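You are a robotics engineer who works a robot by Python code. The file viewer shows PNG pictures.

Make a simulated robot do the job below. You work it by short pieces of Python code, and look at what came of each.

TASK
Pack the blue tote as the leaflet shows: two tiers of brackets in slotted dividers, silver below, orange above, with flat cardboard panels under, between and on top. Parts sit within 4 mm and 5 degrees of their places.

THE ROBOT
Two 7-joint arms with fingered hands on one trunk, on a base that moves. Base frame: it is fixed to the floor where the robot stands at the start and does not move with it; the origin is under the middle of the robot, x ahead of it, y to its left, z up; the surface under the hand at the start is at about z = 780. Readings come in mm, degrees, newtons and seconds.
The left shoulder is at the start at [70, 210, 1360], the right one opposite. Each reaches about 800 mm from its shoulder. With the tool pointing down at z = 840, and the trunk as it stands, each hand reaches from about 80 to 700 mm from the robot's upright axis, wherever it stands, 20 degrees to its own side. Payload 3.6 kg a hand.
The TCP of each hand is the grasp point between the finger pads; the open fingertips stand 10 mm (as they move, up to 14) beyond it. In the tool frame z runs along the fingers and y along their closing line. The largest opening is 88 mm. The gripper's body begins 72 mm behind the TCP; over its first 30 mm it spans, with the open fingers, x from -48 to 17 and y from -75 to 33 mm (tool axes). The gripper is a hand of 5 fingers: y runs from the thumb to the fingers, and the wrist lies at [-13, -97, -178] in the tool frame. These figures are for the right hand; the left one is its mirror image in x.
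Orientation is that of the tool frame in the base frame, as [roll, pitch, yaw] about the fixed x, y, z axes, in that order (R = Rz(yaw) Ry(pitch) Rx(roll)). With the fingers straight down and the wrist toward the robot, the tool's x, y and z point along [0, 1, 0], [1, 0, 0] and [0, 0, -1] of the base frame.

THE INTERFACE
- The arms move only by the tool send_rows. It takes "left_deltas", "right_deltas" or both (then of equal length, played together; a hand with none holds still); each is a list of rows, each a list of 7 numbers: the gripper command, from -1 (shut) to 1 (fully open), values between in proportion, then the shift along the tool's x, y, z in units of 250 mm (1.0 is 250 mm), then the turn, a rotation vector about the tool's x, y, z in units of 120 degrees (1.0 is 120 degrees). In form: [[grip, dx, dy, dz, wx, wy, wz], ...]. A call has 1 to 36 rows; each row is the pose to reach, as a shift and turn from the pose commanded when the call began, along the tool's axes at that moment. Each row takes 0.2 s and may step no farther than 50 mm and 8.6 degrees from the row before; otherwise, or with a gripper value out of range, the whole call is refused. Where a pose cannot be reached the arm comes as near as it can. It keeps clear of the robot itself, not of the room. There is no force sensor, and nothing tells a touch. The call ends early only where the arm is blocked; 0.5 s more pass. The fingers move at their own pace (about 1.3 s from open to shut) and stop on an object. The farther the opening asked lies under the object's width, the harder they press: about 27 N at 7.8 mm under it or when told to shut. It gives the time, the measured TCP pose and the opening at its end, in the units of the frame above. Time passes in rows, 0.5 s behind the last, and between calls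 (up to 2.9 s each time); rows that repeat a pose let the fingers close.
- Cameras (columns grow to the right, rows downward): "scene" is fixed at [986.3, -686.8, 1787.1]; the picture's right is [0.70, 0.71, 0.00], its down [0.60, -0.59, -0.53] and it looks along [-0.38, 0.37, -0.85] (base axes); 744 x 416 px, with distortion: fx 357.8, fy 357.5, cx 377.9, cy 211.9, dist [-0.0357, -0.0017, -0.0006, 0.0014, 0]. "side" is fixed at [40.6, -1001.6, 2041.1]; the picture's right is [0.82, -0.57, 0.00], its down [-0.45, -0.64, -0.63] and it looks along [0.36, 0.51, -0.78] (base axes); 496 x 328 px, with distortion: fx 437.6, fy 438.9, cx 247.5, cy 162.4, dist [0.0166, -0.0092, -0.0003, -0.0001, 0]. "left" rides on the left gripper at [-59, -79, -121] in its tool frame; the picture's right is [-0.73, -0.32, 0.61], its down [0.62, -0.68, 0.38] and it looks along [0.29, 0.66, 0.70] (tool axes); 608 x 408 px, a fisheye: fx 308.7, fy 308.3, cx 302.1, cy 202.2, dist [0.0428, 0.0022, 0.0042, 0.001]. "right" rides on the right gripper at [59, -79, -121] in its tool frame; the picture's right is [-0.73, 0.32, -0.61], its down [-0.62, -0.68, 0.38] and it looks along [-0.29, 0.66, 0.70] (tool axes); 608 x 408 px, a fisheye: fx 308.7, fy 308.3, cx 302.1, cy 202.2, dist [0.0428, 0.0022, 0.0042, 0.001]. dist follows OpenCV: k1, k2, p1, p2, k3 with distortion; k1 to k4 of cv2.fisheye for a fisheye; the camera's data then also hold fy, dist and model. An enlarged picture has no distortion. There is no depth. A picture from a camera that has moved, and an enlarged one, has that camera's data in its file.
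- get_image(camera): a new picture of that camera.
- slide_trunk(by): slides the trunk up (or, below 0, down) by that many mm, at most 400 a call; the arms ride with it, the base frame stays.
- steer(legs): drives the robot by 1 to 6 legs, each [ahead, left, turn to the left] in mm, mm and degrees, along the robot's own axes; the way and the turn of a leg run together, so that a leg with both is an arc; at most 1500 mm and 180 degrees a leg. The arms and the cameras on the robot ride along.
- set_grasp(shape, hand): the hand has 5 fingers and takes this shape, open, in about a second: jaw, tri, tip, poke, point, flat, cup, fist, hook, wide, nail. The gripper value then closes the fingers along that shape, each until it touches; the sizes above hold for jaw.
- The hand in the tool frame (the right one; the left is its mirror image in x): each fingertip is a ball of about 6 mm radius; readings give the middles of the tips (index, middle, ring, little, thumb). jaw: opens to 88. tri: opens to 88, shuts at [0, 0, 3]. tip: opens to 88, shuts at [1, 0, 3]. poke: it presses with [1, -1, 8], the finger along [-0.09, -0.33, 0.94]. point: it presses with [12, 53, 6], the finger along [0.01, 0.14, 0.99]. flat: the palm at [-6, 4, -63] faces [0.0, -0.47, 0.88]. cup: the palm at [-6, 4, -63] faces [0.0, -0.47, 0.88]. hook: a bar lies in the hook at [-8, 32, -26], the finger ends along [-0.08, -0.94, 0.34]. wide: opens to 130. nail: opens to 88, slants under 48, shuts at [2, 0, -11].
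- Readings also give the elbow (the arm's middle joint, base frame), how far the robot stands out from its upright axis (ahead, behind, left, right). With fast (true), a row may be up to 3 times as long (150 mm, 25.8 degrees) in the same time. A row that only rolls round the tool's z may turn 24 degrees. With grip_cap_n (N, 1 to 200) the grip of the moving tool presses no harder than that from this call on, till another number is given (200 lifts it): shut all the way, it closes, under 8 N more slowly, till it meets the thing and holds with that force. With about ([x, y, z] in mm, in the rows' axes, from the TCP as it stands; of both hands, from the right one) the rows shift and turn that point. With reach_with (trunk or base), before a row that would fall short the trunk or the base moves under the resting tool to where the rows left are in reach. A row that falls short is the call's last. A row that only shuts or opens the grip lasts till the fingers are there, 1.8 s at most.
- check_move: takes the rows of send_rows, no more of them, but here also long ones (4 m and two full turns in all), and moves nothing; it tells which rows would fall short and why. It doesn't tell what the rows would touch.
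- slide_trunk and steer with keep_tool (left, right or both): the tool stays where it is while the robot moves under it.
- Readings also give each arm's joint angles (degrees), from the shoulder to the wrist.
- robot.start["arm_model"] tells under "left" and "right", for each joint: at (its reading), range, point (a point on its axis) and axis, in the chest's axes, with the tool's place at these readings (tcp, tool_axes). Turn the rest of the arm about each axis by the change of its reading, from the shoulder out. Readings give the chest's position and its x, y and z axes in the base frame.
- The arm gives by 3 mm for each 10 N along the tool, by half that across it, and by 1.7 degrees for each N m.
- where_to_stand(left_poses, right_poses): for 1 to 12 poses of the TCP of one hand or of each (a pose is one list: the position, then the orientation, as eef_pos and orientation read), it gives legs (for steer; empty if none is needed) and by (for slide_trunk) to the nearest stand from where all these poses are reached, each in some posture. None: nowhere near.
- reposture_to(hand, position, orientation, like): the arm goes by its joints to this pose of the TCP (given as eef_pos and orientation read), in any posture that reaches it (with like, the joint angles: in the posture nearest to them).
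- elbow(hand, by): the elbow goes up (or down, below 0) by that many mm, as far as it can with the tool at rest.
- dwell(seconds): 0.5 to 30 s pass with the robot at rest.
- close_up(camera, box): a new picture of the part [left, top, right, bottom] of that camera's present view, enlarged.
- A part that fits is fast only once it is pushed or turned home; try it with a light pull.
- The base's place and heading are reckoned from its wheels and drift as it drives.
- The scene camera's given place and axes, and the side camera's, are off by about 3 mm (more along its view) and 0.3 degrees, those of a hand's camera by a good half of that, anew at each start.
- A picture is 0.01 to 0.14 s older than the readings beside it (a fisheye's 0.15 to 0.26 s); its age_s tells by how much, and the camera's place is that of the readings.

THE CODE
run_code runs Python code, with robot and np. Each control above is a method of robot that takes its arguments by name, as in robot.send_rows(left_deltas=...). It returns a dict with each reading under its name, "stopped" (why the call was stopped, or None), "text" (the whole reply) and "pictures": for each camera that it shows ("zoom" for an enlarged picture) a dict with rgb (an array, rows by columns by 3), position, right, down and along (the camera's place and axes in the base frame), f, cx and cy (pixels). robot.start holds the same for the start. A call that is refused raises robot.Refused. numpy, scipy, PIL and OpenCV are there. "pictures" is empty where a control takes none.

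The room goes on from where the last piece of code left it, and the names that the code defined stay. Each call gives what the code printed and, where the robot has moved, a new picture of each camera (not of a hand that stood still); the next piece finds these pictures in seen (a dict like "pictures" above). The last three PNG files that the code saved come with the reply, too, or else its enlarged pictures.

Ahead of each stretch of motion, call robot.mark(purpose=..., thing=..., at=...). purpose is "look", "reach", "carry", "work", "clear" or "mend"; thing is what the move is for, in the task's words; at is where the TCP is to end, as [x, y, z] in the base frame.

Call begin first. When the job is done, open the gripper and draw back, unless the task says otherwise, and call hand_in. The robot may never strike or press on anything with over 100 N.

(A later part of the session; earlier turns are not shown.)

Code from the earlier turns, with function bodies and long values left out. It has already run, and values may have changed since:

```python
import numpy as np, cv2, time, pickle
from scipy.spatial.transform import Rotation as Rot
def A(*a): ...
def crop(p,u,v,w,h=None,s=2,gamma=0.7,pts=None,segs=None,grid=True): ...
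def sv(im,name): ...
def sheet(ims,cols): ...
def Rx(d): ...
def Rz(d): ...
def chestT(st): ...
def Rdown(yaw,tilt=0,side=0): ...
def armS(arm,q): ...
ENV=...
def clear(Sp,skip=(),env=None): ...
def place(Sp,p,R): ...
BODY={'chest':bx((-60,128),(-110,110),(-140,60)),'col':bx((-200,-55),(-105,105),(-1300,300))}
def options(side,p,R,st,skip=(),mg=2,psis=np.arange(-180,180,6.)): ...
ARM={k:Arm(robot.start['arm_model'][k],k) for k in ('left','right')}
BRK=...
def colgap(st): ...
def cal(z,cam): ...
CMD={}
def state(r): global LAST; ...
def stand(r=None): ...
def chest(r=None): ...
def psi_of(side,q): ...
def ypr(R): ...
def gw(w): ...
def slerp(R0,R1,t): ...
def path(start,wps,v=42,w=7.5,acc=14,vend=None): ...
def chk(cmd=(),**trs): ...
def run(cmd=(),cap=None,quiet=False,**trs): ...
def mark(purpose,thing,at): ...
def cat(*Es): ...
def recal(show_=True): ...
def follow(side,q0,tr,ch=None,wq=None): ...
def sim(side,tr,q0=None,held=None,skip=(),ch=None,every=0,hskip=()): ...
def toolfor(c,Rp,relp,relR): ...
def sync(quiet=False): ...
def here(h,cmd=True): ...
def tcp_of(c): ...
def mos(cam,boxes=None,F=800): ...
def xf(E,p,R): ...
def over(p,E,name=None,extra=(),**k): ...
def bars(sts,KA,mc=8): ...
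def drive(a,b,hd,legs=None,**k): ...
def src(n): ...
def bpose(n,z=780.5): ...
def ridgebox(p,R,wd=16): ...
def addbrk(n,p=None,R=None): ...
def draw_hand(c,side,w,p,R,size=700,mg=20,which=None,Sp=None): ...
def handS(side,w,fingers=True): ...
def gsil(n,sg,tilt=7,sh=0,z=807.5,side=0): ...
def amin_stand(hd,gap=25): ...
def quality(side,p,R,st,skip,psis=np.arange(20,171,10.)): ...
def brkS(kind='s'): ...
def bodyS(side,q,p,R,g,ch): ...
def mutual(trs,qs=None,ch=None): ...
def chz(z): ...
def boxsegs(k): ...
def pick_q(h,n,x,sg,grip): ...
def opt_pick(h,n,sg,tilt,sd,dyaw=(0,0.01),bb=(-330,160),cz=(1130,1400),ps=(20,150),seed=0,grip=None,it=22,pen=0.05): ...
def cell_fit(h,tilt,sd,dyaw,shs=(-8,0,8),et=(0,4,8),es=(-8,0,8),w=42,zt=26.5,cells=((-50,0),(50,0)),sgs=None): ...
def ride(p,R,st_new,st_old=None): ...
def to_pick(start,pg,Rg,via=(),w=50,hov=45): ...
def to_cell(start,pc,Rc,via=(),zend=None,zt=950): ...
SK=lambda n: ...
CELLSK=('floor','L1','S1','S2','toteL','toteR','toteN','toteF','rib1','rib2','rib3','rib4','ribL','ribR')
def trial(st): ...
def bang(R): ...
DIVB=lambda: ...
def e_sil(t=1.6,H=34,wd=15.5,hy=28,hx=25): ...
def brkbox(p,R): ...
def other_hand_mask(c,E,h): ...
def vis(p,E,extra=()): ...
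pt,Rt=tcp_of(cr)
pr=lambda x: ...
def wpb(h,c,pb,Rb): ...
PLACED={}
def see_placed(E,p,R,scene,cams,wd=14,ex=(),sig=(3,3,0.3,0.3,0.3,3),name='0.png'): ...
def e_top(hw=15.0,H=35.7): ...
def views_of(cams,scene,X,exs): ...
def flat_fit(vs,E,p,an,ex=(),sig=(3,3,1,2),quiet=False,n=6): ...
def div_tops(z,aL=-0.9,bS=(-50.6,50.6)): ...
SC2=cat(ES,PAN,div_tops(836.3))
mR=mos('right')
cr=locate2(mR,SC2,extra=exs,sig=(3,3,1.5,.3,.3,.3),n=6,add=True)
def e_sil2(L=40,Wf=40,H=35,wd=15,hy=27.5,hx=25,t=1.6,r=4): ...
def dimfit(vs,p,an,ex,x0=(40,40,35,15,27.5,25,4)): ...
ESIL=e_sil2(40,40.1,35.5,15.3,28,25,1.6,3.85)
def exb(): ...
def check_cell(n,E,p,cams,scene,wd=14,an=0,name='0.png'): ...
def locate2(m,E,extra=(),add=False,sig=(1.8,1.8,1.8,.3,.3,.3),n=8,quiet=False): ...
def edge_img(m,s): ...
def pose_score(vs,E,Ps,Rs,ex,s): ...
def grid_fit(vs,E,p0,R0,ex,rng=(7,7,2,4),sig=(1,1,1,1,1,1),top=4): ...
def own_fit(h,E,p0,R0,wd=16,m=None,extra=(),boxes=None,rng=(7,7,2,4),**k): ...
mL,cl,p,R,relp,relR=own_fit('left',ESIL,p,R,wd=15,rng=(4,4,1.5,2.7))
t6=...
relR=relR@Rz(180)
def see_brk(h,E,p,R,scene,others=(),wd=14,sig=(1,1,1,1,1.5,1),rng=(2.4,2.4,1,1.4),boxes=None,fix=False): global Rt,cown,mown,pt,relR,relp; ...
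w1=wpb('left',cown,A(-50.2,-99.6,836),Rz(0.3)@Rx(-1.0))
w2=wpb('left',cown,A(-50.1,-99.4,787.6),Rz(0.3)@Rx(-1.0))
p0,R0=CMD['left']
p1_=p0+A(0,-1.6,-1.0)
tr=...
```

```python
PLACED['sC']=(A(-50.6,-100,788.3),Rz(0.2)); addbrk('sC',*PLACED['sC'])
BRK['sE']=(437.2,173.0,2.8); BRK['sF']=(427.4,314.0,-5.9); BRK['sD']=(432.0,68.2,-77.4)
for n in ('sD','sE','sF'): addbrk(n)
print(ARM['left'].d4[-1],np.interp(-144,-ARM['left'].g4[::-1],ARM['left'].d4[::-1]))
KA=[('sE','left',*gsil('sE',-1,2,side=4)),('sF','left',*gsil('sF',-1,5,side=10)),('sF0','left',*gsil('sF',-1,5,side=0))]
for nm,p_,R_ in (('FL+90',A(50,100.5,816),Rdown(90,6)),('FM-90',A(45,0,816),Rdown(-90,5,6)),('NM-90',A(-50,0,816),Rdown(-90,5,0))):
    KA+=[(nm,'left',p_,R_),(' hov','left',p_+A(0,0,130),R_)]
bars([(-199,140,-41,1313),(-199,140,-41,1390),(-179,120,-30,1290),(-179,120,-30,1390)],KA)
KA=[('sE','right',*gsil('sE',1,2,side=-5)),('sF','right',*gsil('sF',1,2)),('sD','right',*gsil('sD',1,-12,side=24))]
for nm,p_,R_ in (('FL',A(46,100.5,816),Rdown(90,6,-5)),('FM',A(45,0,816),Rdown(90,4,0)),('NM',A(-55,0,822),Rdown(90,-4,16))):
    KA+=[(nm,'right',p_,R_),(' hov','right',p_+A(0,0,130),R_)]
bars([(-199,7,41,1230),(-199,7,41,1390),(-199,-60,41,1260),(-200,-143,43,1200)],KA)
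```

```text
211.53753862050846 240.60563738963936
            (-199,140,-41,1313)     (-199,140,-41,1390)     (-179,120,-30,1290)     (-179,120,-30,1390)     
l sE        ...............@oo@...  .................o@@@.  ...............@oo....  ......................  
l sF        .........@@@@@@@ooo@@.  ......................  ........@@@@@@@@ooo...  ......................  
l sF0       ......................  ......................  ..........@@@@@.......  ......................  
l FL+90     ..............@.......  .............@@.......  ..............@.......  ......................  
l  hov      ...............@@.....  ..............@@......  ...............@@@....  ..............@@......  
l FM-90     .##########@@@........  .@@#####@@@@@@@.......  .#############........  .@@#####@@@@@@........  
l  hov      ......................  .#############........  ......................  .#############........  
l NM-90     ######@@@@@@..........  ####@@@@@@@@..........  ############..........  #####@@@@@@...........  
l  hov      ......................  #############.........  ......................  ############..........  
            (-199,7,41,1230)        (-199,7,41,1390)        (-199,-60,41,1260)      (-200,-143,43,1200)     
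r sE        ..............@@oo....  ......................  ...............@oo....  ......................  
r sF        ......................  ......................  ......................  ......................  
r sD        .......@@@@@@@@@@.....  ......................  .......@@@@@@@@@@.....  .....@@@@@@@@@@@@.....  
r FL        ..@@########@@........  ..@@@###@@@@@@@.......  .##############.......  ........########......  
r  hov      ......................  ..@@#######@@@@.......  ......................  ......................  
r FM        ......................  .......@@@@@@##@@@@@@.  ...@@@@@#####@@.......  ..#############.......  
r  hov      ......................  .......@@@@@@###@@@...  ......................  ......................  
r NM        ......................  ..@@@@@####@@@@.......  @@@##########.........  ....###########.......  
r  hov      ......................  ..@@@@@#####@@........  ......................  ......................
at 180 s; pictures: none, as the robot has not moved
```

```python
def trunk_sim(side,p,R,g,q,ch,dz,skip=(),held=None,hskip=()):
    o=[]
    for d in np.linspace(0,dz,8):
        c=(ch[0]+A(0,0,d),ch[1]); o.append((clear(place(armS(ARM[side],q),*c),skip),clear(place(handS(side,(g+1)*44),p+A(0,0,d),R),skip),clear(place(held,p+A(0,0,d),R),hskip) if held is not None else (999,'')))
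    print('  trunk',side,dz,'arm',min(x[0] for x in o),'hand',min(x[1] for x in o),'held',min(x[2] for x in o))
def drive_sim(st,qs=None,poses=None,st0=None,n=10,held=None):
    s0=np.array(st0 or stand()); out={}
    for h in ('left','right'):
        q=(qs or {}).get(h,A(*LAST[h+'_joint angles'])); p,R,g=(poses or {}).get(h,here(h,True)); o=[]
        for t in np.linspace(0,1,n):
            s=tuple(s0+(np.array(st)-s0)*t); pp,RR=ride(p,R,s,tuple(s0)); o.append((clear(place(armS(ARM[h],q),*chestT(s))),clear(place(handS(h,(g+1)*44),pp,RR))))
        print('  drive',h,'arm',min(x[0] for x in o),'hand',min(x[1] for x in o),'ends',pp.round(0),ypr(RR).round(0)); out[h]=(pp,RR,g)
    return out
def trialF(st,dz,tilt,sd):
    print('---',st,dz,tilt,sd); ch=chestT(st); e=drive_sim(st); pF,RF=gsil('sF',-1,tilt,sh=-2,z=807,side=sd); up_=A(0,0,dz)
    t1=path(e['left'],[dict(p=A(200,170,1085),R=slerp(e['left'][1],RF,0.5),r=90),dict(p=A(pF[0],pF[1],1085),R=RF,g=gw(50),r=70),dict(p=pF+up_+A(0,0,40))])
    q1=sim('left',t1,skip=SK('sF'),ch=ch); trunk_sim('left',*t1[-1],q1,ch,-dz,SK('sF')); trunk_sim('right',*e['right'],A(*LAST['right_joint angles']),ch,-dz)
    ch2=(ch[0]-up_,ch[1]); t2=path((pF+A(0,0,40),RF,gw(50)),[dict(p=pF,v=14)]); q2=sim('left',t2,q1,skip=SK('sF'),ch=ch2)
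    rp,rR=RF.T@(bpose('sF')[0]-pF),RF.T@bpose('sF')[1]; H_=place(brkS(),rp,rR); ph,Rh=toolfor(A(49,0,849),np.eye(3),rp,rR); pl_,_=toolfor(A(50,0,788.3),np.eye(3),rp,rR)
    t3=path((pF+up_,RF,gw(32)),[dict(p=A(pF[0],pF[1],1105),r=70),dict(p=A(230,200,1105),r=70),dict(p=A(ph[0],ph[1],965),R=Rh,r=35),dict(p=ph,v=24),dict(p=pl_)])
    q3=sim('left',t3,q2,skip=SK('sF')+('floor',),ch=ch,held=H_,hskip=SK('sF')); mutual({'left':t3,'right':[e['right']]},{'left':q2},ch)
for st,dz,tilt,sd in (((-179,120,-30,1393),110,5,10),((-179,120,-30,1393),160,5,10),((-165,110,-22,1393),150,5,10),((-179,120,-30,1393),160,5,5)): trialF(st,dz,tilt,sd)
```

```text
--- (-179, 120, -30, 1393) 110 5 10
  drive left arm (112.4, 'leaf') hand (50.9, 'toteF') ends [106. -62. 964.] [-110.    5.   -0.]
  drive right arm (253.9, 'toteR') hand (118.2, 'toteR') ends [ -49. -257.  999.] [20.  5.  0.]
left 18 rows arm (33.3, 'fence')@9 self (136.7, 'chest')@3 hand (27.2, 'leaf')@10 held - short 0.0 psi [51, 69, 100, 116, 113, 108] end [  22.   72.  -54.   67.  140.  -49. -114.]
  trunk left -110 arm (43.1, 'leaf') hand (39.4, 'leaf') held (999, '')
  trunk right -110 arm (161.1, 'toteN') hand (53.0, 'div1') held (999, '')
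left 4 rows arm (35.2, 'leaf')@3 self (232.0, 'chest')@3 hand (55.2, 'wall')@0 held - short 0.0 psi [107, 106, 106, 105] end [  22.   65.  -54.   58.  140.  -50. -119.]
left 24 rows arm (29.1, 'fence')@7 self (111.0, 'chest')@19 hand (7.3, 'S2')@23 held (5.2, 'rib1')@23 short 20.5 psi [106, 110, 122, 164, 143, 146] end [-63. 145.   8. 141. 146.  27. -63.]
arms apart 206 @17 [310, 310, 310, 310, 310, 261, 206, 231]
--- (-179, 120, -30, 1393) 160 5 10
  drive left arm (112.4, 'leaf') hand (50.9, 'toteF') ends [106. -62. 964.] [-110.    5.   -0.]
  drive right arm (253.9, 'toteR') hand (118.2, 'toteR') ends [ -49. -257.  999.] [20.  5.  0.]
left 17 rows arm (33.2, 'fence')@10 self (136.6, 'chest')@3 hand (27.1, 'leaf')@10 held - short 0.0 psi [51, 60, 78, 99, 114, 116, 113, 109, 108] end [  23.   79.  -54.   76.  140.  -48. -108.]
  trunk left -160 arm (45.9, 'wall') hand (39.3, 'leaf') held (999, '')
  trunk right -160 arm (125.7, 'toteR') hand (19.0, 'div1') held (999, '')
left 4 rows arm (43.8, 'leaf')@3 self (242.6, 'chest')@3 hand (55.2, 'wall')@0 held - short 0.0 psi [108, 108, 108, 107] end [  22.   74.  -54.   69.  140.  -49. -113.]
left 23 rows arm (29.1, 'fence')@6 self (108.2, 'chest')@17 hand (7.3, 'S2')@22 held (5.2, 'rib1')@22 short 20.5 psi [108, 110, 120, 147, 156, 143, 144, 149] end [-64. 145.   9. 140. 147.  27. -63.]
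arms apart 206 @16 [310, 310, 310, 310, 310, 310, 310, 258, 205, 211, 232, 244]
--- (-165, 110, -22, 1393) 150 5 10
  drive left arm (93.8, 'leaf') hand (51.4, 'toteF') ends [142. -31. 964.] [-102.    5.   -0.]
  drive right arm (252.2, 'toteR') hand (109.5, 'toteR') ends [  16. -245.  999.] [28.  5.  0.]
left 16 rows arm (12.3, 'fence')@8 self (137.8, 'chest')@3 hand (27.1, 'leaf')@9 held - short 0.0 psi [51, 61, 77, 94, 101, 99, 91, 89] end [ 25.  66. -42.  73. 119. -57. -99.]
  trunk left -150 arm (42.9, 'leaf') hand (39.5, 'leaf') held (999, '')
  trunk right -150 arm (129.5, 'toteR') hand (40.2, 'div2') held (999, '')
left 4 rows arm (42.5, 'leaf')@0 self (225.0, 'chest')@3 hand (55.2, 'wall')@0 held - short 0.0 psi [88, 88, 88, 87] end [  24.   61.  -43.   66.  118.  -57. -104.]
left 23 rows arm (8.5, 'fence')@7 self (55.6, 'chest')@14 hand (7.3, 'S2')@22 held (5.2, 'rib1')@22 short 0.0 psi [88, 91, 104, 103, 73, 29, 16, 15] end [ -5.  24. -64.  96.  -5. -29.   1.]
arms apart 178 @16 [310, 310, 310, 310, 310, 310, 294, 226, 177, 184, 207, 224]
--- (-179, 120, -30, 1393) 160 5 5
  drive left arm (112.4, 'leaf') hand (50.9, 'toteF') ends [106. -62. 964.] [-110.    5.   -0.]
  drive right arm (253.9, 'toteR') hand (118.2, 'toteR') ends [ -49. -257.  999.] [20.  5.  0.]
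left 17 rows arm (31.3, 'wall')@16 self (139.7, 'chest')@3 hand (27.0, 'leaf')@10 held - short 0.0 psi [51, 61, 78, 98, 113, 114, 110, 104, 103] end [  23.   76.  -49.   71.  134.  -56. -102.]
  trunk left -160 arm (31.3, 'wall') hand (46.5, 'wall') held (999, '')
  trunk right -160 arm (125.7, 'toteR') hand (19.0, 'div1') held (999, '')
left 4 rows arm (29.9, 'wall')@3 self (238.7, 'chest')@3 hand (46.5, 'wall')@0 held - short 0.0 psi [103, 102, 102, 102] end [  23.   70.  -49.   64.  133.  -56. -107.]
left 23 rows arm (30.4, 'wall')@0 self (68.0, 'chest')@14 hand (7.0, 'S2')@22 held (5.2, 'rib1')@22 short 0.1 psi [102, 106, 118, 126, 72, 24, 12, 12] end [-13.  23. -49.  97.  10. -29. -14.]
arms apart 206 @16 [310, 310, 310, 310, 310, 310, 310, 259, 206, 212, 233, 245]
at 180 s; pictures: none, as the robot has not moved
```

```python
def evalp(side,tr,q0,ch,skip=(),held=None,hskip=(),hand=True):
    o=follow(side,q0,tr,ch); arm=[];sb=[];hd=[];he=[]
    for (p,R,g),(q,ep,er) in zip(tr,o):
        Sa=armS(ARM[side],q); arm.append(clear(place(Sa,*ch),skip)); sb.append(clear(Sa[6:],env=BODY)[0])
        if hand: hd.append(clear(place(handS(side,(g+1)*44),p,R),skip+CELLSK))
        if held is not None: he.append(clear(place(held,p,R),hskip+CELLSK))
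    lim=ARM[side].lim; mg=min(np.minimum(q-lim[:,0],lim[:,1]-q).min() for q,_,_ in o); jump=max(abs(o[i+1][0]-o[i][0]).max() for i in range(len(o)-1)) if len(o)>1 else 0
    return dict(arm=min(arm),self=min(sb),hand=min(hd) if hd else None,held=min(he) if he else None,short=round(max(e+r for q,e,r in o),1),mg=round(mg),jump=round(jump),q=o[-1][0],psi=round(psi_of(side,o[-1][0])))
def planF(st,dz,tilt,sd,bx_=60,pr=True):
    ch=chestT(st); s0=(*ride(*CMD['left'],st),gw(40)); pF,RF=gsil('sF',-1,tilt,sh=-2,z=807,side=sd); up_=A(0,0,dz); q0=A(*LAST['left_joint angles'])
    t1=path(s0,[dict(p=A(240,bx_,1095),R=slerp(s0[1],RF,0.5),r=80),dict(p=A(pF[0],pF[1]-90,1095),R=RF,g=gw(50),r=80),dict(p=pF+up_+A(0,0,60),r=30),dict(p=pF+up_+A(0,0,35))])
    e1=evalp('left',t1,q0,ch,SK('sF')); ch2=(ch[0]-up_,ch[1]); t2=path((pF+A(0,0,35),RF,gw(50)),[dict(p=pF,v=14)]); e2=evalp('left',t2,e1['q'],ch2,SK('sF'))
    rp,rR=RF.T@(bpose('sF')[0]-pF),RF.T@bpose('sF')[1]; H_=place(brkS(),rp,rR); ph,Rh=toolfor(A(49,0,849),np.eye(3),rp,rR); pl_,_=toolfor(A(50,0,788.3),np.eye(3),rp,rR)
    t3=path((pF+up_,RF,gw(32)),[dict(p=pF+up_+A(0,0,50),r=30),dict(p=A(pF[0],pF[1]-90,1115),r=60),dict(p=A(240,bx_,1115),r=60),dict(p=A(ph[0],ph[1],960),R=Rh,r=35),dict(p=ph,v=24),dict(p=pl_)])
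    e3=evalp('left',t3,e2['q'],ch,SK('sF')+('floor',),H_,SK('sF'))
    if pr:
        print(st,dz,tilt,sd,bx_)
        for e in (e1,e2,e3): print('    ',{k:v for k,v in e.items() if k!='q'},e['q'].round(0))
    return t1,t2,t3
for st,dz,tilt,sd in (((-179,120,-30,1393),130,5,10),((-179,80,-30,1393),130,5,10),((-179,40,-30,1393),130,5,10),((-198,100,-40,1393),130,5,10),((-165,60,-22,1393),140,5,10)): planF(st,dz,tilt,sd)
```

```text
(-179, 120, -30, 1393) 130 5 10 60
     {'arm': (45.4, 'wall'), 'self': 156.9, 'hand': (38.9, 'leaf'), 'held': None, 'short': np.float64(0.1), 'mg': 18, 'jump': 10, 'psi': 99} [  10.   71.  -35.   70.  129.  -52. -107.]
     {'arm': (38.9, 'leaf'), 'self': 231.6, 'hand': (55.2, 'wall'), 'held': None, 'short': np.float64(0.0), 'mg': 27, 'jump': 3, 'psi': 96} [  12.   65.  -36.   63.  127.  -54. -111.]
     {'arm': (31.8, 'ribL'), 'self': 67.3, 'hand': (38.5, 'sBf'), 'held': (20.7, 'sBf'), 'short': np.float64(0.0), 'mg': 5, 'jump': 13, 'psi': 21} [ -6.  27. -62.  97. -12. -29.  13.]
(-179, 80, -30, 1393) 130 5 10 60
     {'arm': (43.5, 'wall'), 'self': 152.8, 'hand': (38.6, 'leaf'), 'held': None, 'short': np.float64(0.1), 'mg': 15, 'jump': 10, 'psi': 106} [  12.   74.  -41.   64.  138.  -55. -116.]
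     {'arm': (26.0, 'leaf'), 'self': 235.1, 'hand': (55.2, 'wall'), 'held': None, 'short': np.float64(0.0), 'mg': 24, 'jump': 3, 'psi': 103} [  14.   67.  -42.   57.  136.  -57. -119.]
     {'arm': (32.5, 'ribL'), 'self': 67.7, 'hand': (38.5, 'sBf'), 'held': (20.7, 'sBf'), 'short': np.float64(0.0), 'mg': 2, 'jump': 15, 'psi': 23} [-12.  32. -57. 100. -12. -26.  11.]
(-179, 40, -30, 1393) 130 5 10 60
     {'arm': (41.2, 'wall'), 'self': 149.8, 'hand': (38.0, 'leaf'), 'held': None, 'short': np.float64(0.0), 'mg': 13, 'jump': 13, 'psi': 113} [  16.   75.  -49.   57.  146.  -59. -124.]
     {'arm': (9.6, 'leaf'), 'self': 236.5, 'hand': (55.2, 'wall'), 'held': None, 'short': np.float64(0.0), 'mg': 18, 'jump': 4, 'psi': 110} [  18.   68.  -50.   48.  144.  -62. -127.]
     {'arm': (36.9, 'ribL'), 'self': 76.3, 'hand': (38.5, 'sBf'), 'held': (20.7, 'sBf'), 'short': np.float64(3.2), 'mg': 0, 'jump': 23, 'psi': 23} [-23.  33. -46. 103.  -2. -21.  -6.]
(-198, 100, -40, 1393) 130 5 10 60
     {'arm': (38.6, 'wall'), 'self': 151.2, 'hand': (39.3, 'leaf'), 'held': None, 'short': np.float64(14.3), 'mg': 0, 'jump': 75, 'psi': 126} [ -11.   82.  -33.   64.  162.  -51. -129.]
     {'arm': (22.9, 'leaf'), 'self': 243.0, 'hand': (55.2, 'wall'), 'held': None, 'short': np.float64(0.0), 'mg': 5, 'jump': 3, 'psi': 119} [  -4.   74.  -34.   56.  154.  -54. -128.]
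     {'arm': (39.9, 'wall'), 'self': 122.3, 'hand': (38.5, 'sBf'), 'held': (20.7, 'sBf'), 'short': np.float64(20.5), 'mg': 0, 'jump': 53, 'psi': 154} [-66. 135.   1. 142. -32. -36. 109.]
(-165, 60, -22, 1393) 140 5 10 60
     {'arm': (45.9, 'wall'), 'self': 153.4, 'hand': (38.7, 'leaf'), 'held': None, 'short': np.float64(0.1), 'mg': 16, 'jump': 9, 'psi': 89} [  20.   65.  -36.   64.  121.  -63. -108.]
     {'arm': (24.4, 'leaf'), 'self': 223.0, 'hand': (55.2, 'wall'), 'held': None, 'short': np.float64(0.0), 'mg': 18, 'jump': 3, 'psi': 87} [  22.   60.  -37.   56.  120.  -63. -113.]
     {'arm': (34.4, 'ribL'), 'self': 60.5, 'hand': (38.5, 'sBf'), 'held': (20.7, 'sBf'), 'short': np.float64(0.1), 'mg': 3, 'jump': 13, 'psi': 22} [ -8.  32. -63. 100.  -6. -25.   4.]
at 180 s; pictures: none, as the robot has not moved
```

```python
ST3=(-181,120,-30,1393); print(colgap(ST3)); drive_sim(ST3)
mark('reach','silver bracket',gsil('sF',-1)[0])
r=drive(*ST3[:3])
def reloc(scene,hands=('left','right'),sig=(4,4,1.5,.4,.4,.4)):
    global mL,mR,cl,cr
    exs=DIVB()+exb(); cs={}
    for h in hands: m=mos(h); cs[h]=(locate2(m,scene,extra=exs,sig=sig,n=10,add=True),m)
    recal()
    for h,(c,m) in cs.items(): print(h,'true-cmd',(tcp_of(c)[0]-CMD[h][0]).round(1),Rot.from_matrix(tcp_of(c)[1]@CMD[h][1].T).as_rotvec(degrees=True).round(2))
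    print(np.round(stand(),1)); sv(sheet([over(c,scene,w=900,mg=20,extra=exs,gamma=0.6) for c,m in cs.values()],2),'0.png'); return cs
cs=reloc(SC2)
```

```text
26.131397208144136
  drive left arm (114.2, 'leaf') hand (50.8, 'toteF') ends [104. -62. 964.] [-110.    5.   -0.]
  drive right arm (254.1, 'toteN') hand (118.2, 'toteR') ends [ -51. -257.  999.] [20.  5.  0.]
sync left [101.7 -69.3 964.1] [-111.18    5.12    0.01] read-cmd [-0.4 -1.7  0.2]
sync right [ -55.2 -259.7 1000.3] [19.28  4.81  0.2 ] read-cmd [-1.5 -1.7  0.8]
[[79.0, 164.0, -30.0]] None [-177.8  120.3  -31.  1393.2]
cam [ 1.96 -0.45 -0.08  0.14  0.12 -0.19] scores [545, 545, 545, 545, 421] of 909
cam [-1.33  0.29 -2.77 -0.01  0.02 -0.13] scores [514, 514, 514, 514, 514] of 777
L [ 1.81  0.61 -0.29 -0.29 -0.   -0.18] R [-1.66 -0.12  0.05  0.24  0.08  0.11] dz 0.52 stand [  16.28  427.23 -136.79] sd [0.6 0.5 0.8] [0.6 0.5 0.9] 1.0
    left 3 [-0.12  0.18 -0.48  0.06 -0.17 -0.  ]
    right 3 [ 0.88 -0.08 -0.68 -0.11  0.09 -0.04]
    left 4 [-0.33 -0.84 -0.58 -0.12 -0.11  0.19]
    right 4 [-0.28  0.14  0.92  0.   -0.01  0.13]
left true-cmd [ 0.   0.1 -1.1] [ 0.01  0.24 -0.  ]
right true-cmd [-0.5 -0.1  0.9] [-0.11 -0.    0.07]
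[-179.8  121.   -31.  1393.2]
at 182 s; pictures: scene, right, left, side, 0.png
```

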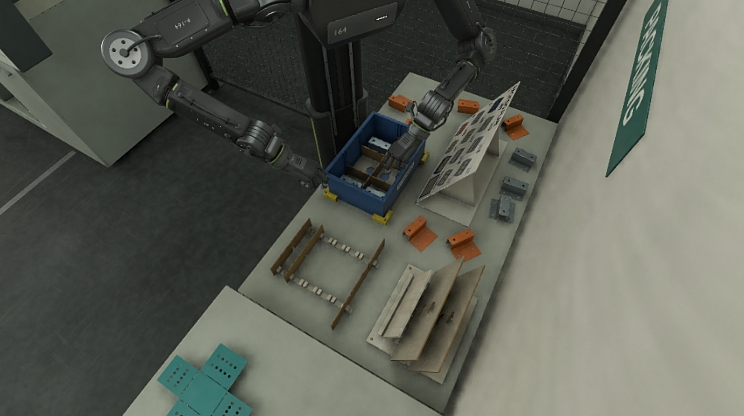

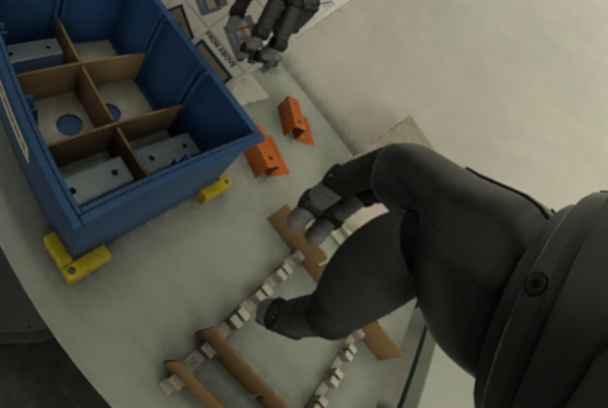

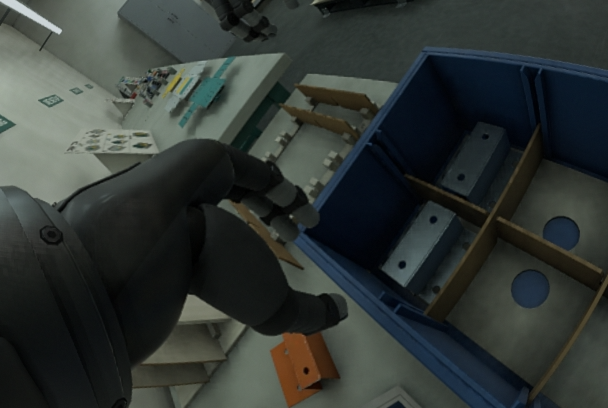

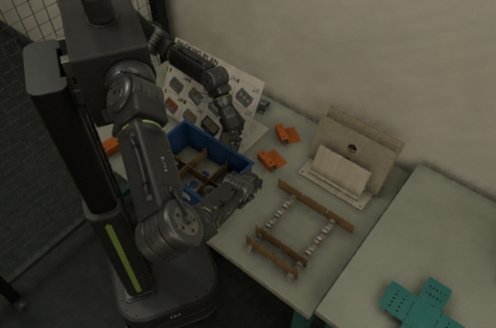

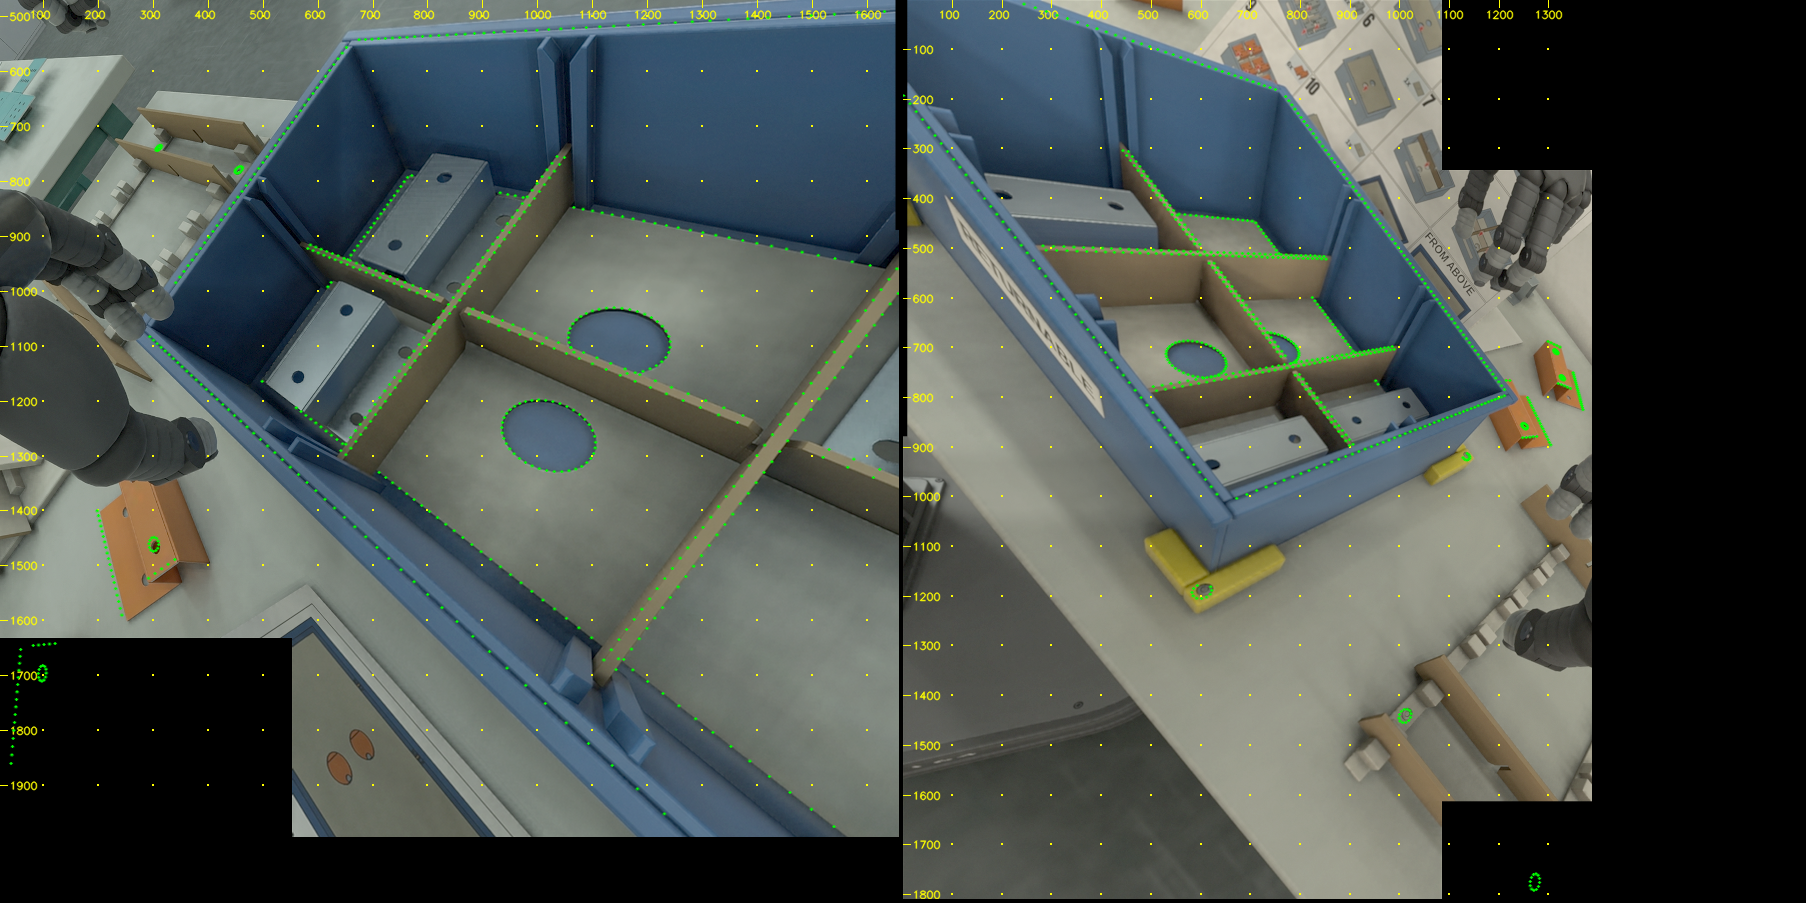

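```python
for n in ('sB','sC'): flat_fit(list(cs.values()),ESIL,PLACED[n][0],0,DIVB()+[ridgebox(*PLACED[n],14)],sig=(1.5,1.5,1,1),n=3)
st=stand(); t1,t2,t3=planF(st,130,5,10)
print([ (lambda o:min(clear(place(armS(ARM['left'],x[1]),*chestT(st)),env={k:ENV[k] for k in ('fence','post','wall')})[0] for x in o) if o else None)(options('left',p_,R_,st,psis=np.arange(40,161,10.))) for p_,R_,g in t1])
chk(cmd=('left',),left=t1);
```

```text
flat [  48.  -100.5  789.1] 0.2 [189, 188, 188]
flat [ -50.6 -101.   788.8] 0.1 [169, 167, 140]
(np.float64(-179.82924891375794), np.float64(120.96327037304283), np.float64(-30.983343555360424), 1393.2) 130 5 10 60
     {'arm': (45.7, 'wall'), 'self': 155.7, 'hand': (38.3, 'leaf'), 'held': None, 'short': np.float64(0.0), 'mg': 17, 'jump': 10, 'psi': 102} [   9.   72.  -36.   70.  132.  -51. -109.]
     {'arm': (38.9, 'leaf'), 'self': 233.6, 'hand': (55.2, 'wall'), 'held': None, 'short': np.float64(0.0), 'mg': 29, 'jump': 3, 'psi': 99} [  11.   66.  -37.   63.  130.  -52. -113.]
     {'arm': (31.7, 'ribL'), 'self': 67.6, 'hand': (38.5, 'sBf'), 'held': (20.7, 'sBf'), 'short': np.float64(0.0), 'mg': 4, 'jump': 13, 'psi': 21} [ -6.  28. -61.  97. -13. -29.  14.]
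[160.8, 154.3, 150.1, 150.4, 128.2, 106.1, 87.9, 73.9, 64.3, 58.9, 56.7, 48.4, 36.4, 34.2, 41.0, 40.3, 37.7]
check(17 rows): every row is in reach
at 182 s; pictures: scene, side
```

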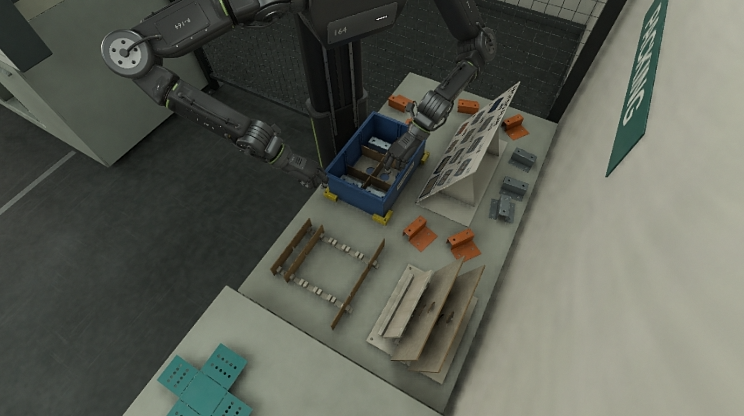

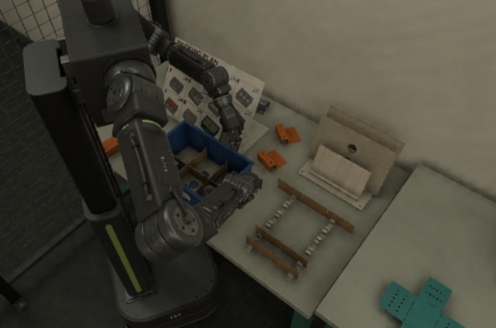

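```python
pF,RF=gsil('sF',-1,5,sh=-2,z=807,side=10)
mark('reach','silver bracket',pF)
r=run(cmd=('left',),left=t1)
q=A(*LAST['left_joint angles']); trunk_sim('left',*here('left',True),q,chest(),-130,SK('sF')); trunk_sim('right',*here('right',True),A(*LAST['right_joint angles']),chest(),-130)
ch2=(chest()[0]-A(0,0,130),chest()[1]); print(evalp('left',t2,q,ch2,SK('sF')))
```

```text
t 186.3 stopped None stand [-179.9  121.   -31.  1392.7]
  left [424.9 314.1 973.6] [-95.7   5.    9.7] w 50.2 q [  10.   72.  -36.   70.  132.  -51. -108.] psi 101
   err [-0.5 -0.1  1.6] [-0.    0.26  0.13]
  trunk left -130 arm (42.1, 'leaf') hand (39.3, 'leaf') held (999, '')
  trunk right -130 arm (147.7, 'toteR') hand (33.7, 'div1') held (999, '')
{'arm': (38.4, 'leaf'), 'self': 232.8, 'hand': (55.2, 'wall'), 'held': None, 'short': np.float64(0.0), 'mg': 28, 'jump': 3, 'q': array([  12.55,   65.75,  -37.06,   62.04,  129.34,  -53.24, -112.09]), 'psi': 97}
at 186 s; pictures: scene, left, side
```

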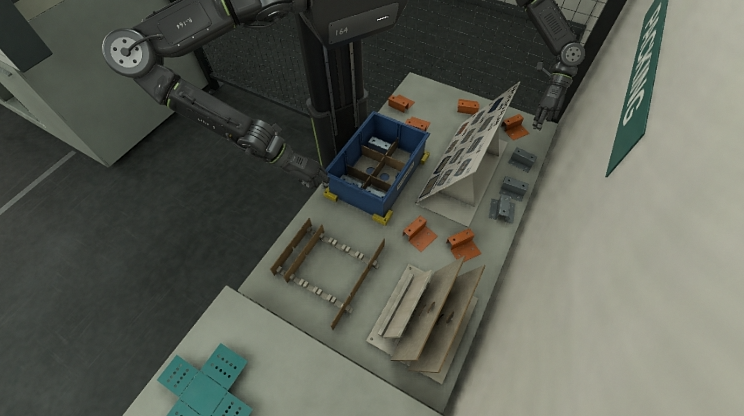

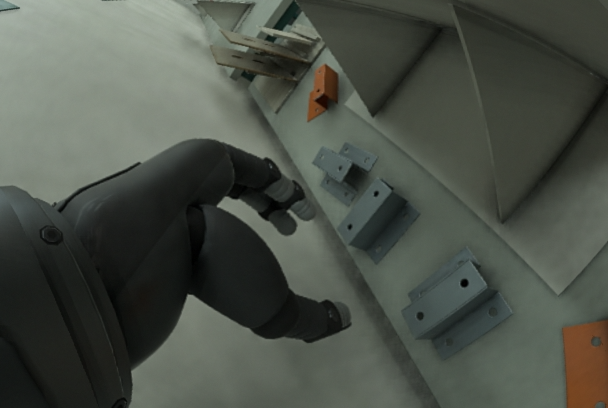

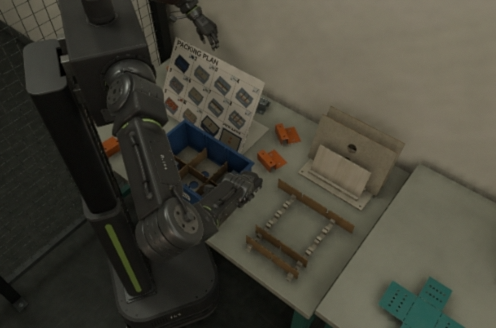

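```python
mL=mos('left'); cl=cal(mL,'left'); EF=cat(*[xf(ESIL,*bpose(n)) for n in ('sD','sE','sF')]); exF=[ridgebox(*bpose(n),14) for n in ('sD','sE','sF')]
c2=locate2(mL,EF,extra=exF,sig=(2.5,2.5,2,.25,.25,.25)); print('true-cmd',(tcp_of(c2)[0]-CMD['left'][0]).round(1))
H,Wd=mL['rgb'].shape[:2]
segs=boxsegs('fin1')+boxsegs('fin2')+boxsegs('leaf')+[(A(500,-100,780.5),A(500,400,780.5),(0,0,255))]
im=crop(c2,Wd/2,H/2,Wd,H,s=0.6,segs=[s_ for s_ in segs if min((s_[0]-c2['position'])@c2['along'],(s_[1]-c2['position'])@c2['along'])>20],gamma=0.55)
sv(sheet([im,over(c2,EF,w=800,extra=exF)],2),'0.png')
```

```text
cam [-1.91 -3.4   1.55  0.16  0.07  0.04] scores [575, 575, 575, 575, 575] of 648
true-cmd [-1.3 -4.   1.6]
at 186 s; pictures: 0.png
```

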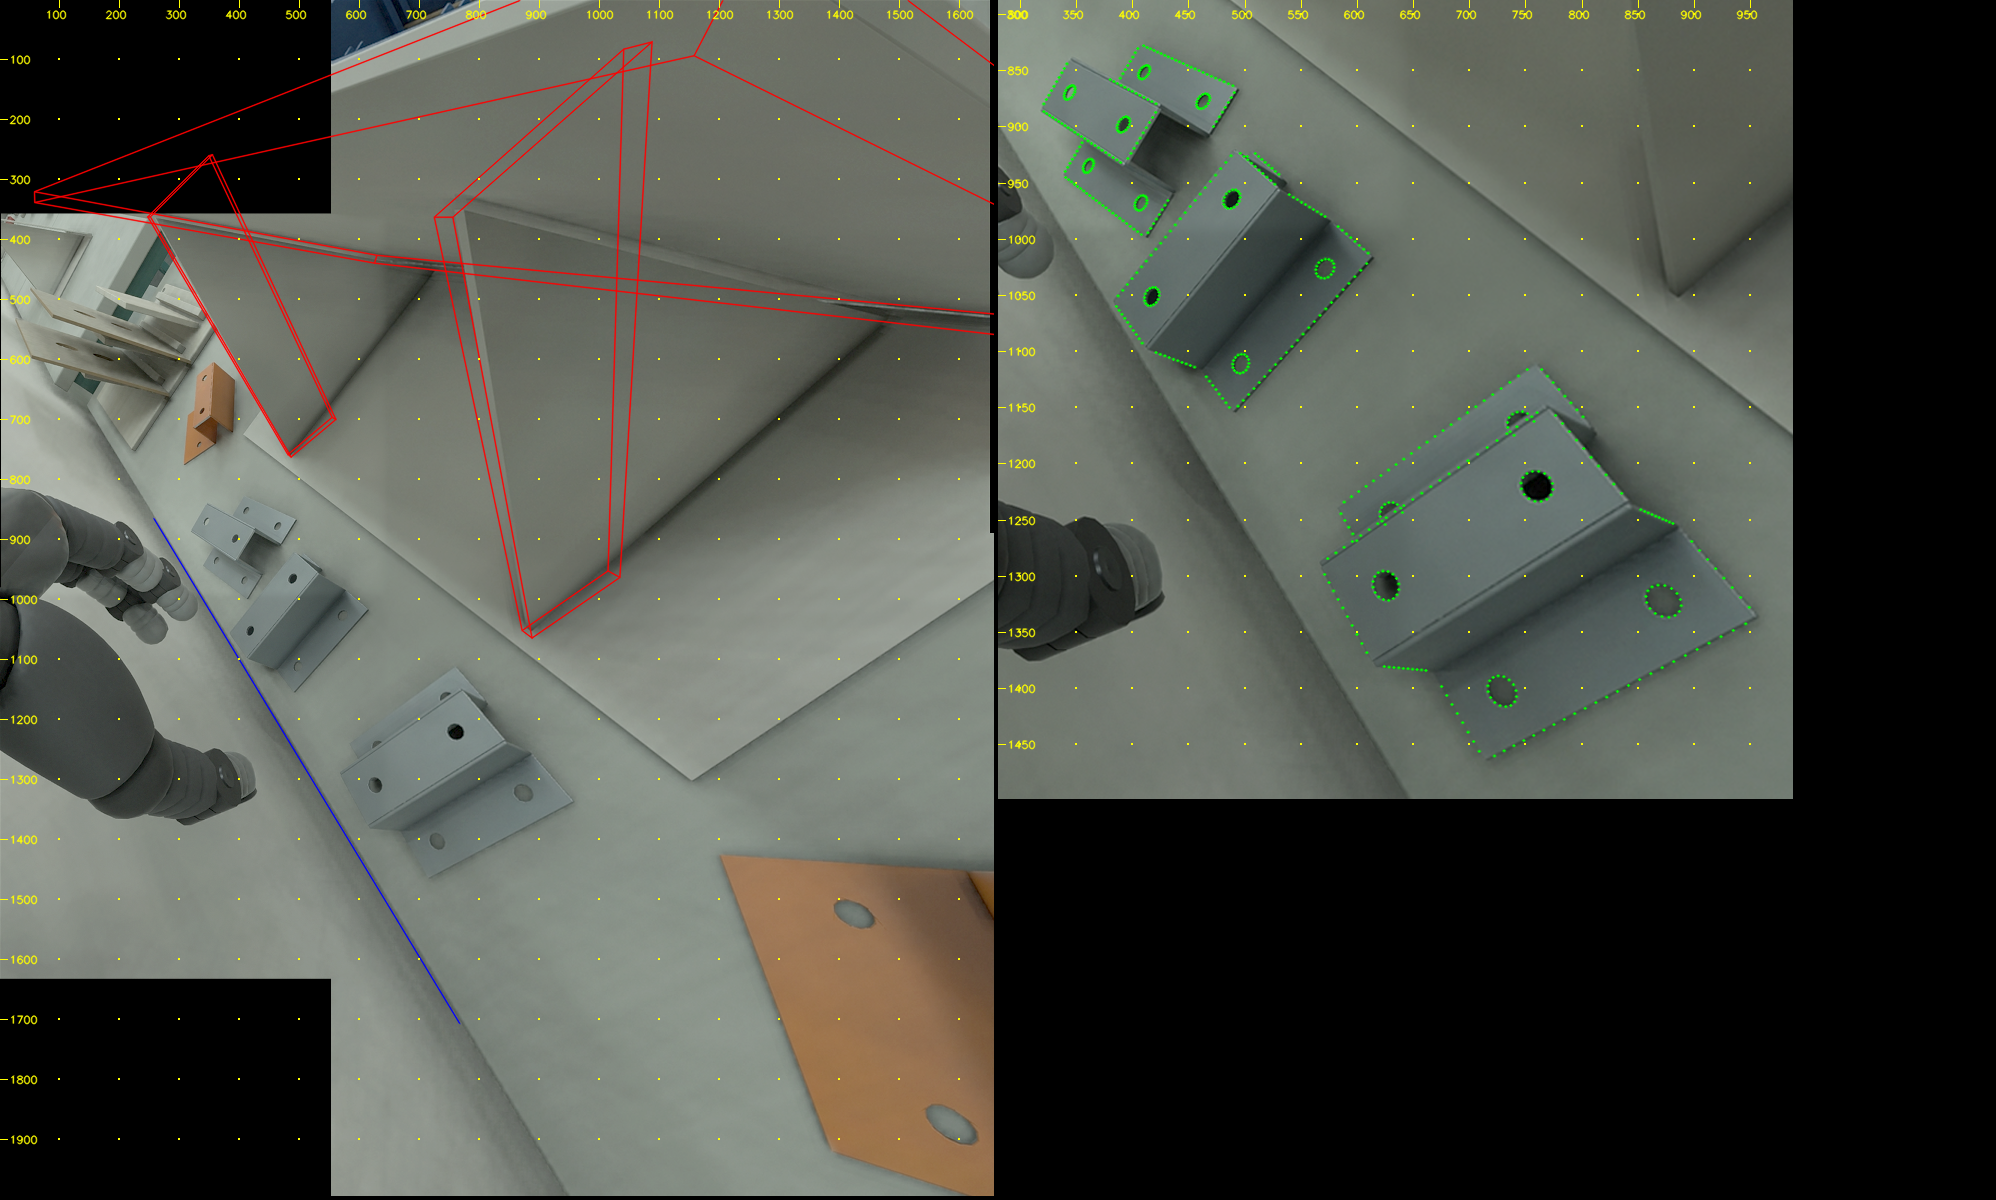

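```python
def trunk(by,**k):
    r=state(robot.slide_trunk(by=by,**k)); sync(); print(r['stopped'],np.round(stand(),1),r['t']); return r
OFFF=tcp_of(c2)[0]-CMD['left'][0]
r=trunk(-130)
pg=pF-OFFF+A(0,0,0.5); t2=path(here('left',True),[dict(p=pg+A(0,0,22),R=RF,r=8,v=14),dict(p=pg,v=14)])
print(evalp('left',t2,A(*LAST['left_joint angles']),chest(),SK('sF')))
r=run(cmd=('left',),left=t2)
mL,cl,p,R,relp,relR=own_fit('left',ESIL,bpose('sF')[0]-OFFF*A(1,1,0),bpose('sF')[1],wd=15)
```

```text
sync left [423.9 313.6 842.9] [-95.89   5.    10.  ] read-cmd [-1.3  0.8  0.7]
sync right [ -57.4 -259.   870.2] [19.27  4.81  0.2 ] read-cmd [-0.  -0.9  1.4]
None [-179.9  121.   -31.  1260.1] 188.5
{'arm': (41.8, 'leaf'), 'self': 233.2, 'hand': (54.0, 'wall'), 'held': None, 'short': np.float64(0.0), 'mg': 27, 'jump': 3, 'q': array([  11.98,   66.03,  -36.39,   61.92,  129.52,  -53.67, -112.4 ]), 'psi': 98}
t 189.7 stopped None stand [-179.9  121.   -31.  1260.2]
  left [428.4 317.7 806.5] [-95.9   5.2   9.7] w 50.2 q [  12.   66.  -36.   61.  129.  -55. -112.] psi 97
   err [ 1.7 -0.5  0.6] [-0.2   0.28 -0.  ]
grid [98, 90, 87, 80]
[427.2 317.4 777.8] [-5.8 -0.1  0.2] TCP in bracket [-0.5  0.7 28.1] [-90.1   4.9   9.8]
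at 190 s; pictures: scene, right, left, side, 0.png
```

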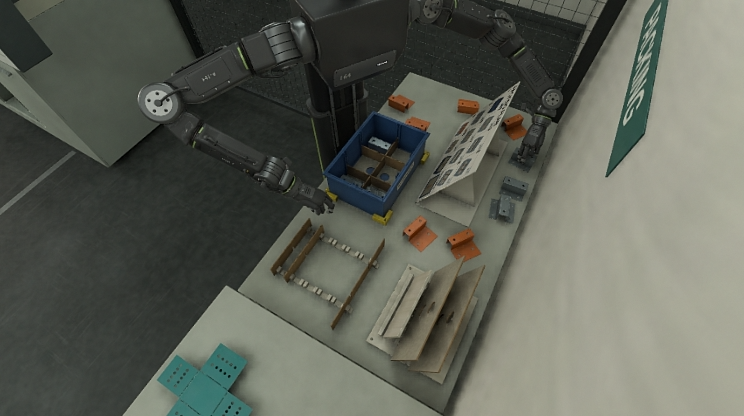

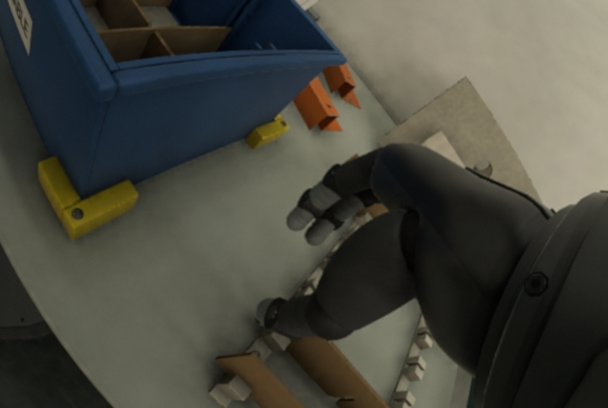

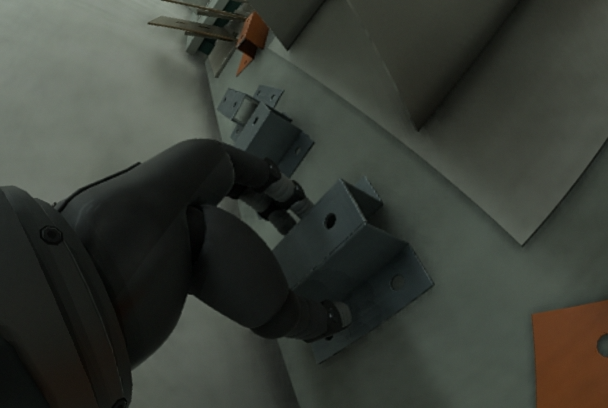

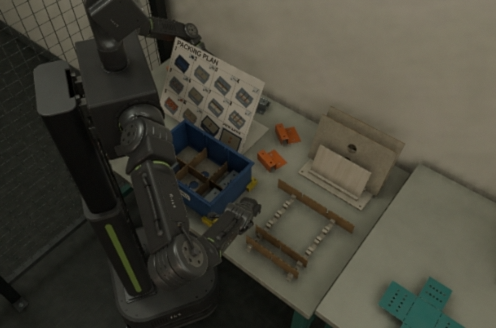

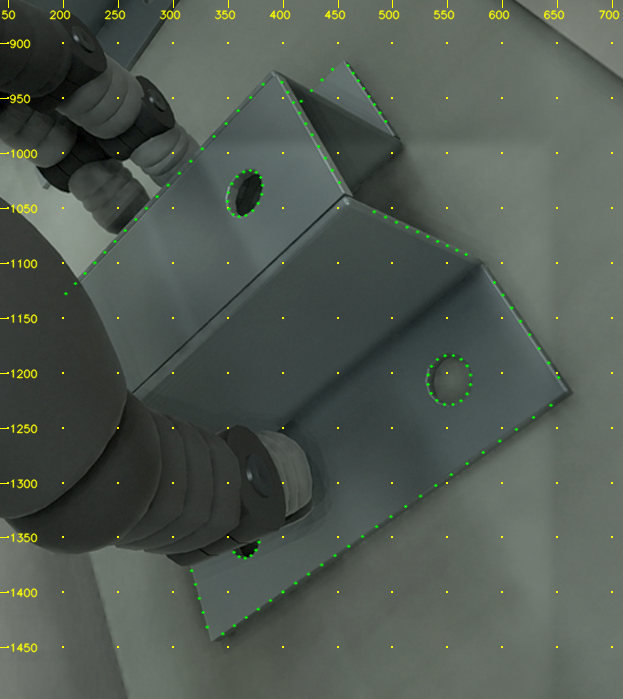

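```python
p0,R0=CMD['left']; p0=p0+A(-0.3,-2.4,-0.5)
r=run(cmd=('left',),left=[(p0,R0,gw(46)),(p0,R0,-1)],cap=10)
mL,cl,p,R,relp,relR=own_fit('left',ESIL,p,R,wd=15,rng=(4,4,1.5,2.7))
for k in ('sF','sFf'): ENV.pop(k)
HELD=place(brkS(),relp,relR); ph,Rh=toolfor(A(49.5,0,849),np.eye(3),relp,relR)
def carryF(p0,R0): return path((p0,R0,-1),[dict(p=p0+A(0,0,50),r=30),dict(p=A(p0[0],p0[1]-90,1115),r=60),dict(p=A(240,60,1115),r=60),dict(p=A(ph[0],ph[1],960),R=Rh,r=35),dict(p=ph,v=24)])
t3=carryF(p0+A(0,0,130),R0); chU=(chest()[0]+A(0,0,130),chest()[1]); q=A(*LAST['left_joint angles'])
trunk_sim('left',p0,R0,gw(32),q,chest(),130,('table',),HELD,('table','leafbase'))
print(evalp('left',t3,q,chU,(),HELD)); print(ypr(Rh))
mutual({'left':t3,'right':[(CMD['right'][0]+A(0,0,130),CMD['right'][1],gw(40))]},ch=chU)
```

```text
t 191.6 stopped None stand [-179.9  121.   -31.  1260.2]
  left [426.7 316.8 806.1] [-95.9   5.1   9.7] w 26.9 q [  12.   66.  -36.   62.  129.  -54. -112.] psi 97
   err [0.3 0.9 0.7] [-0.1   0.27  0.02]
grid [110, 99, 92, 91]
[427.1 317.  778.8] [-5.8  0.1  0.1] TCP in bracket [-0.5 -1.2 26.5] [-90.    5.1   9.9]
  trunk left 130 arm (39.9, 'leaf') hand (41.2, 'leaf') held (37.1, 'fin2')
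{'arm': (43.2, 'wall'), 'self': 67.8, 'hand': (42.3, 'leaf'), 'held': (40.6, 'leaf'), 'short': np.float64(0.0), 'mg': 5, 'jump': 13, 'q': array([ -5.23,  32.3 , -61.73, 112.32,  -7.62, -40.79,  11.56]), 'psi': 24}
[-90.04   5.06   9.86]
arms apart 220 @18 [310, 310, 310, 310, 310, 310, 310, 282, 235, 220, 227]
at 192 s; pictures: scene, left, side, 0.png
```

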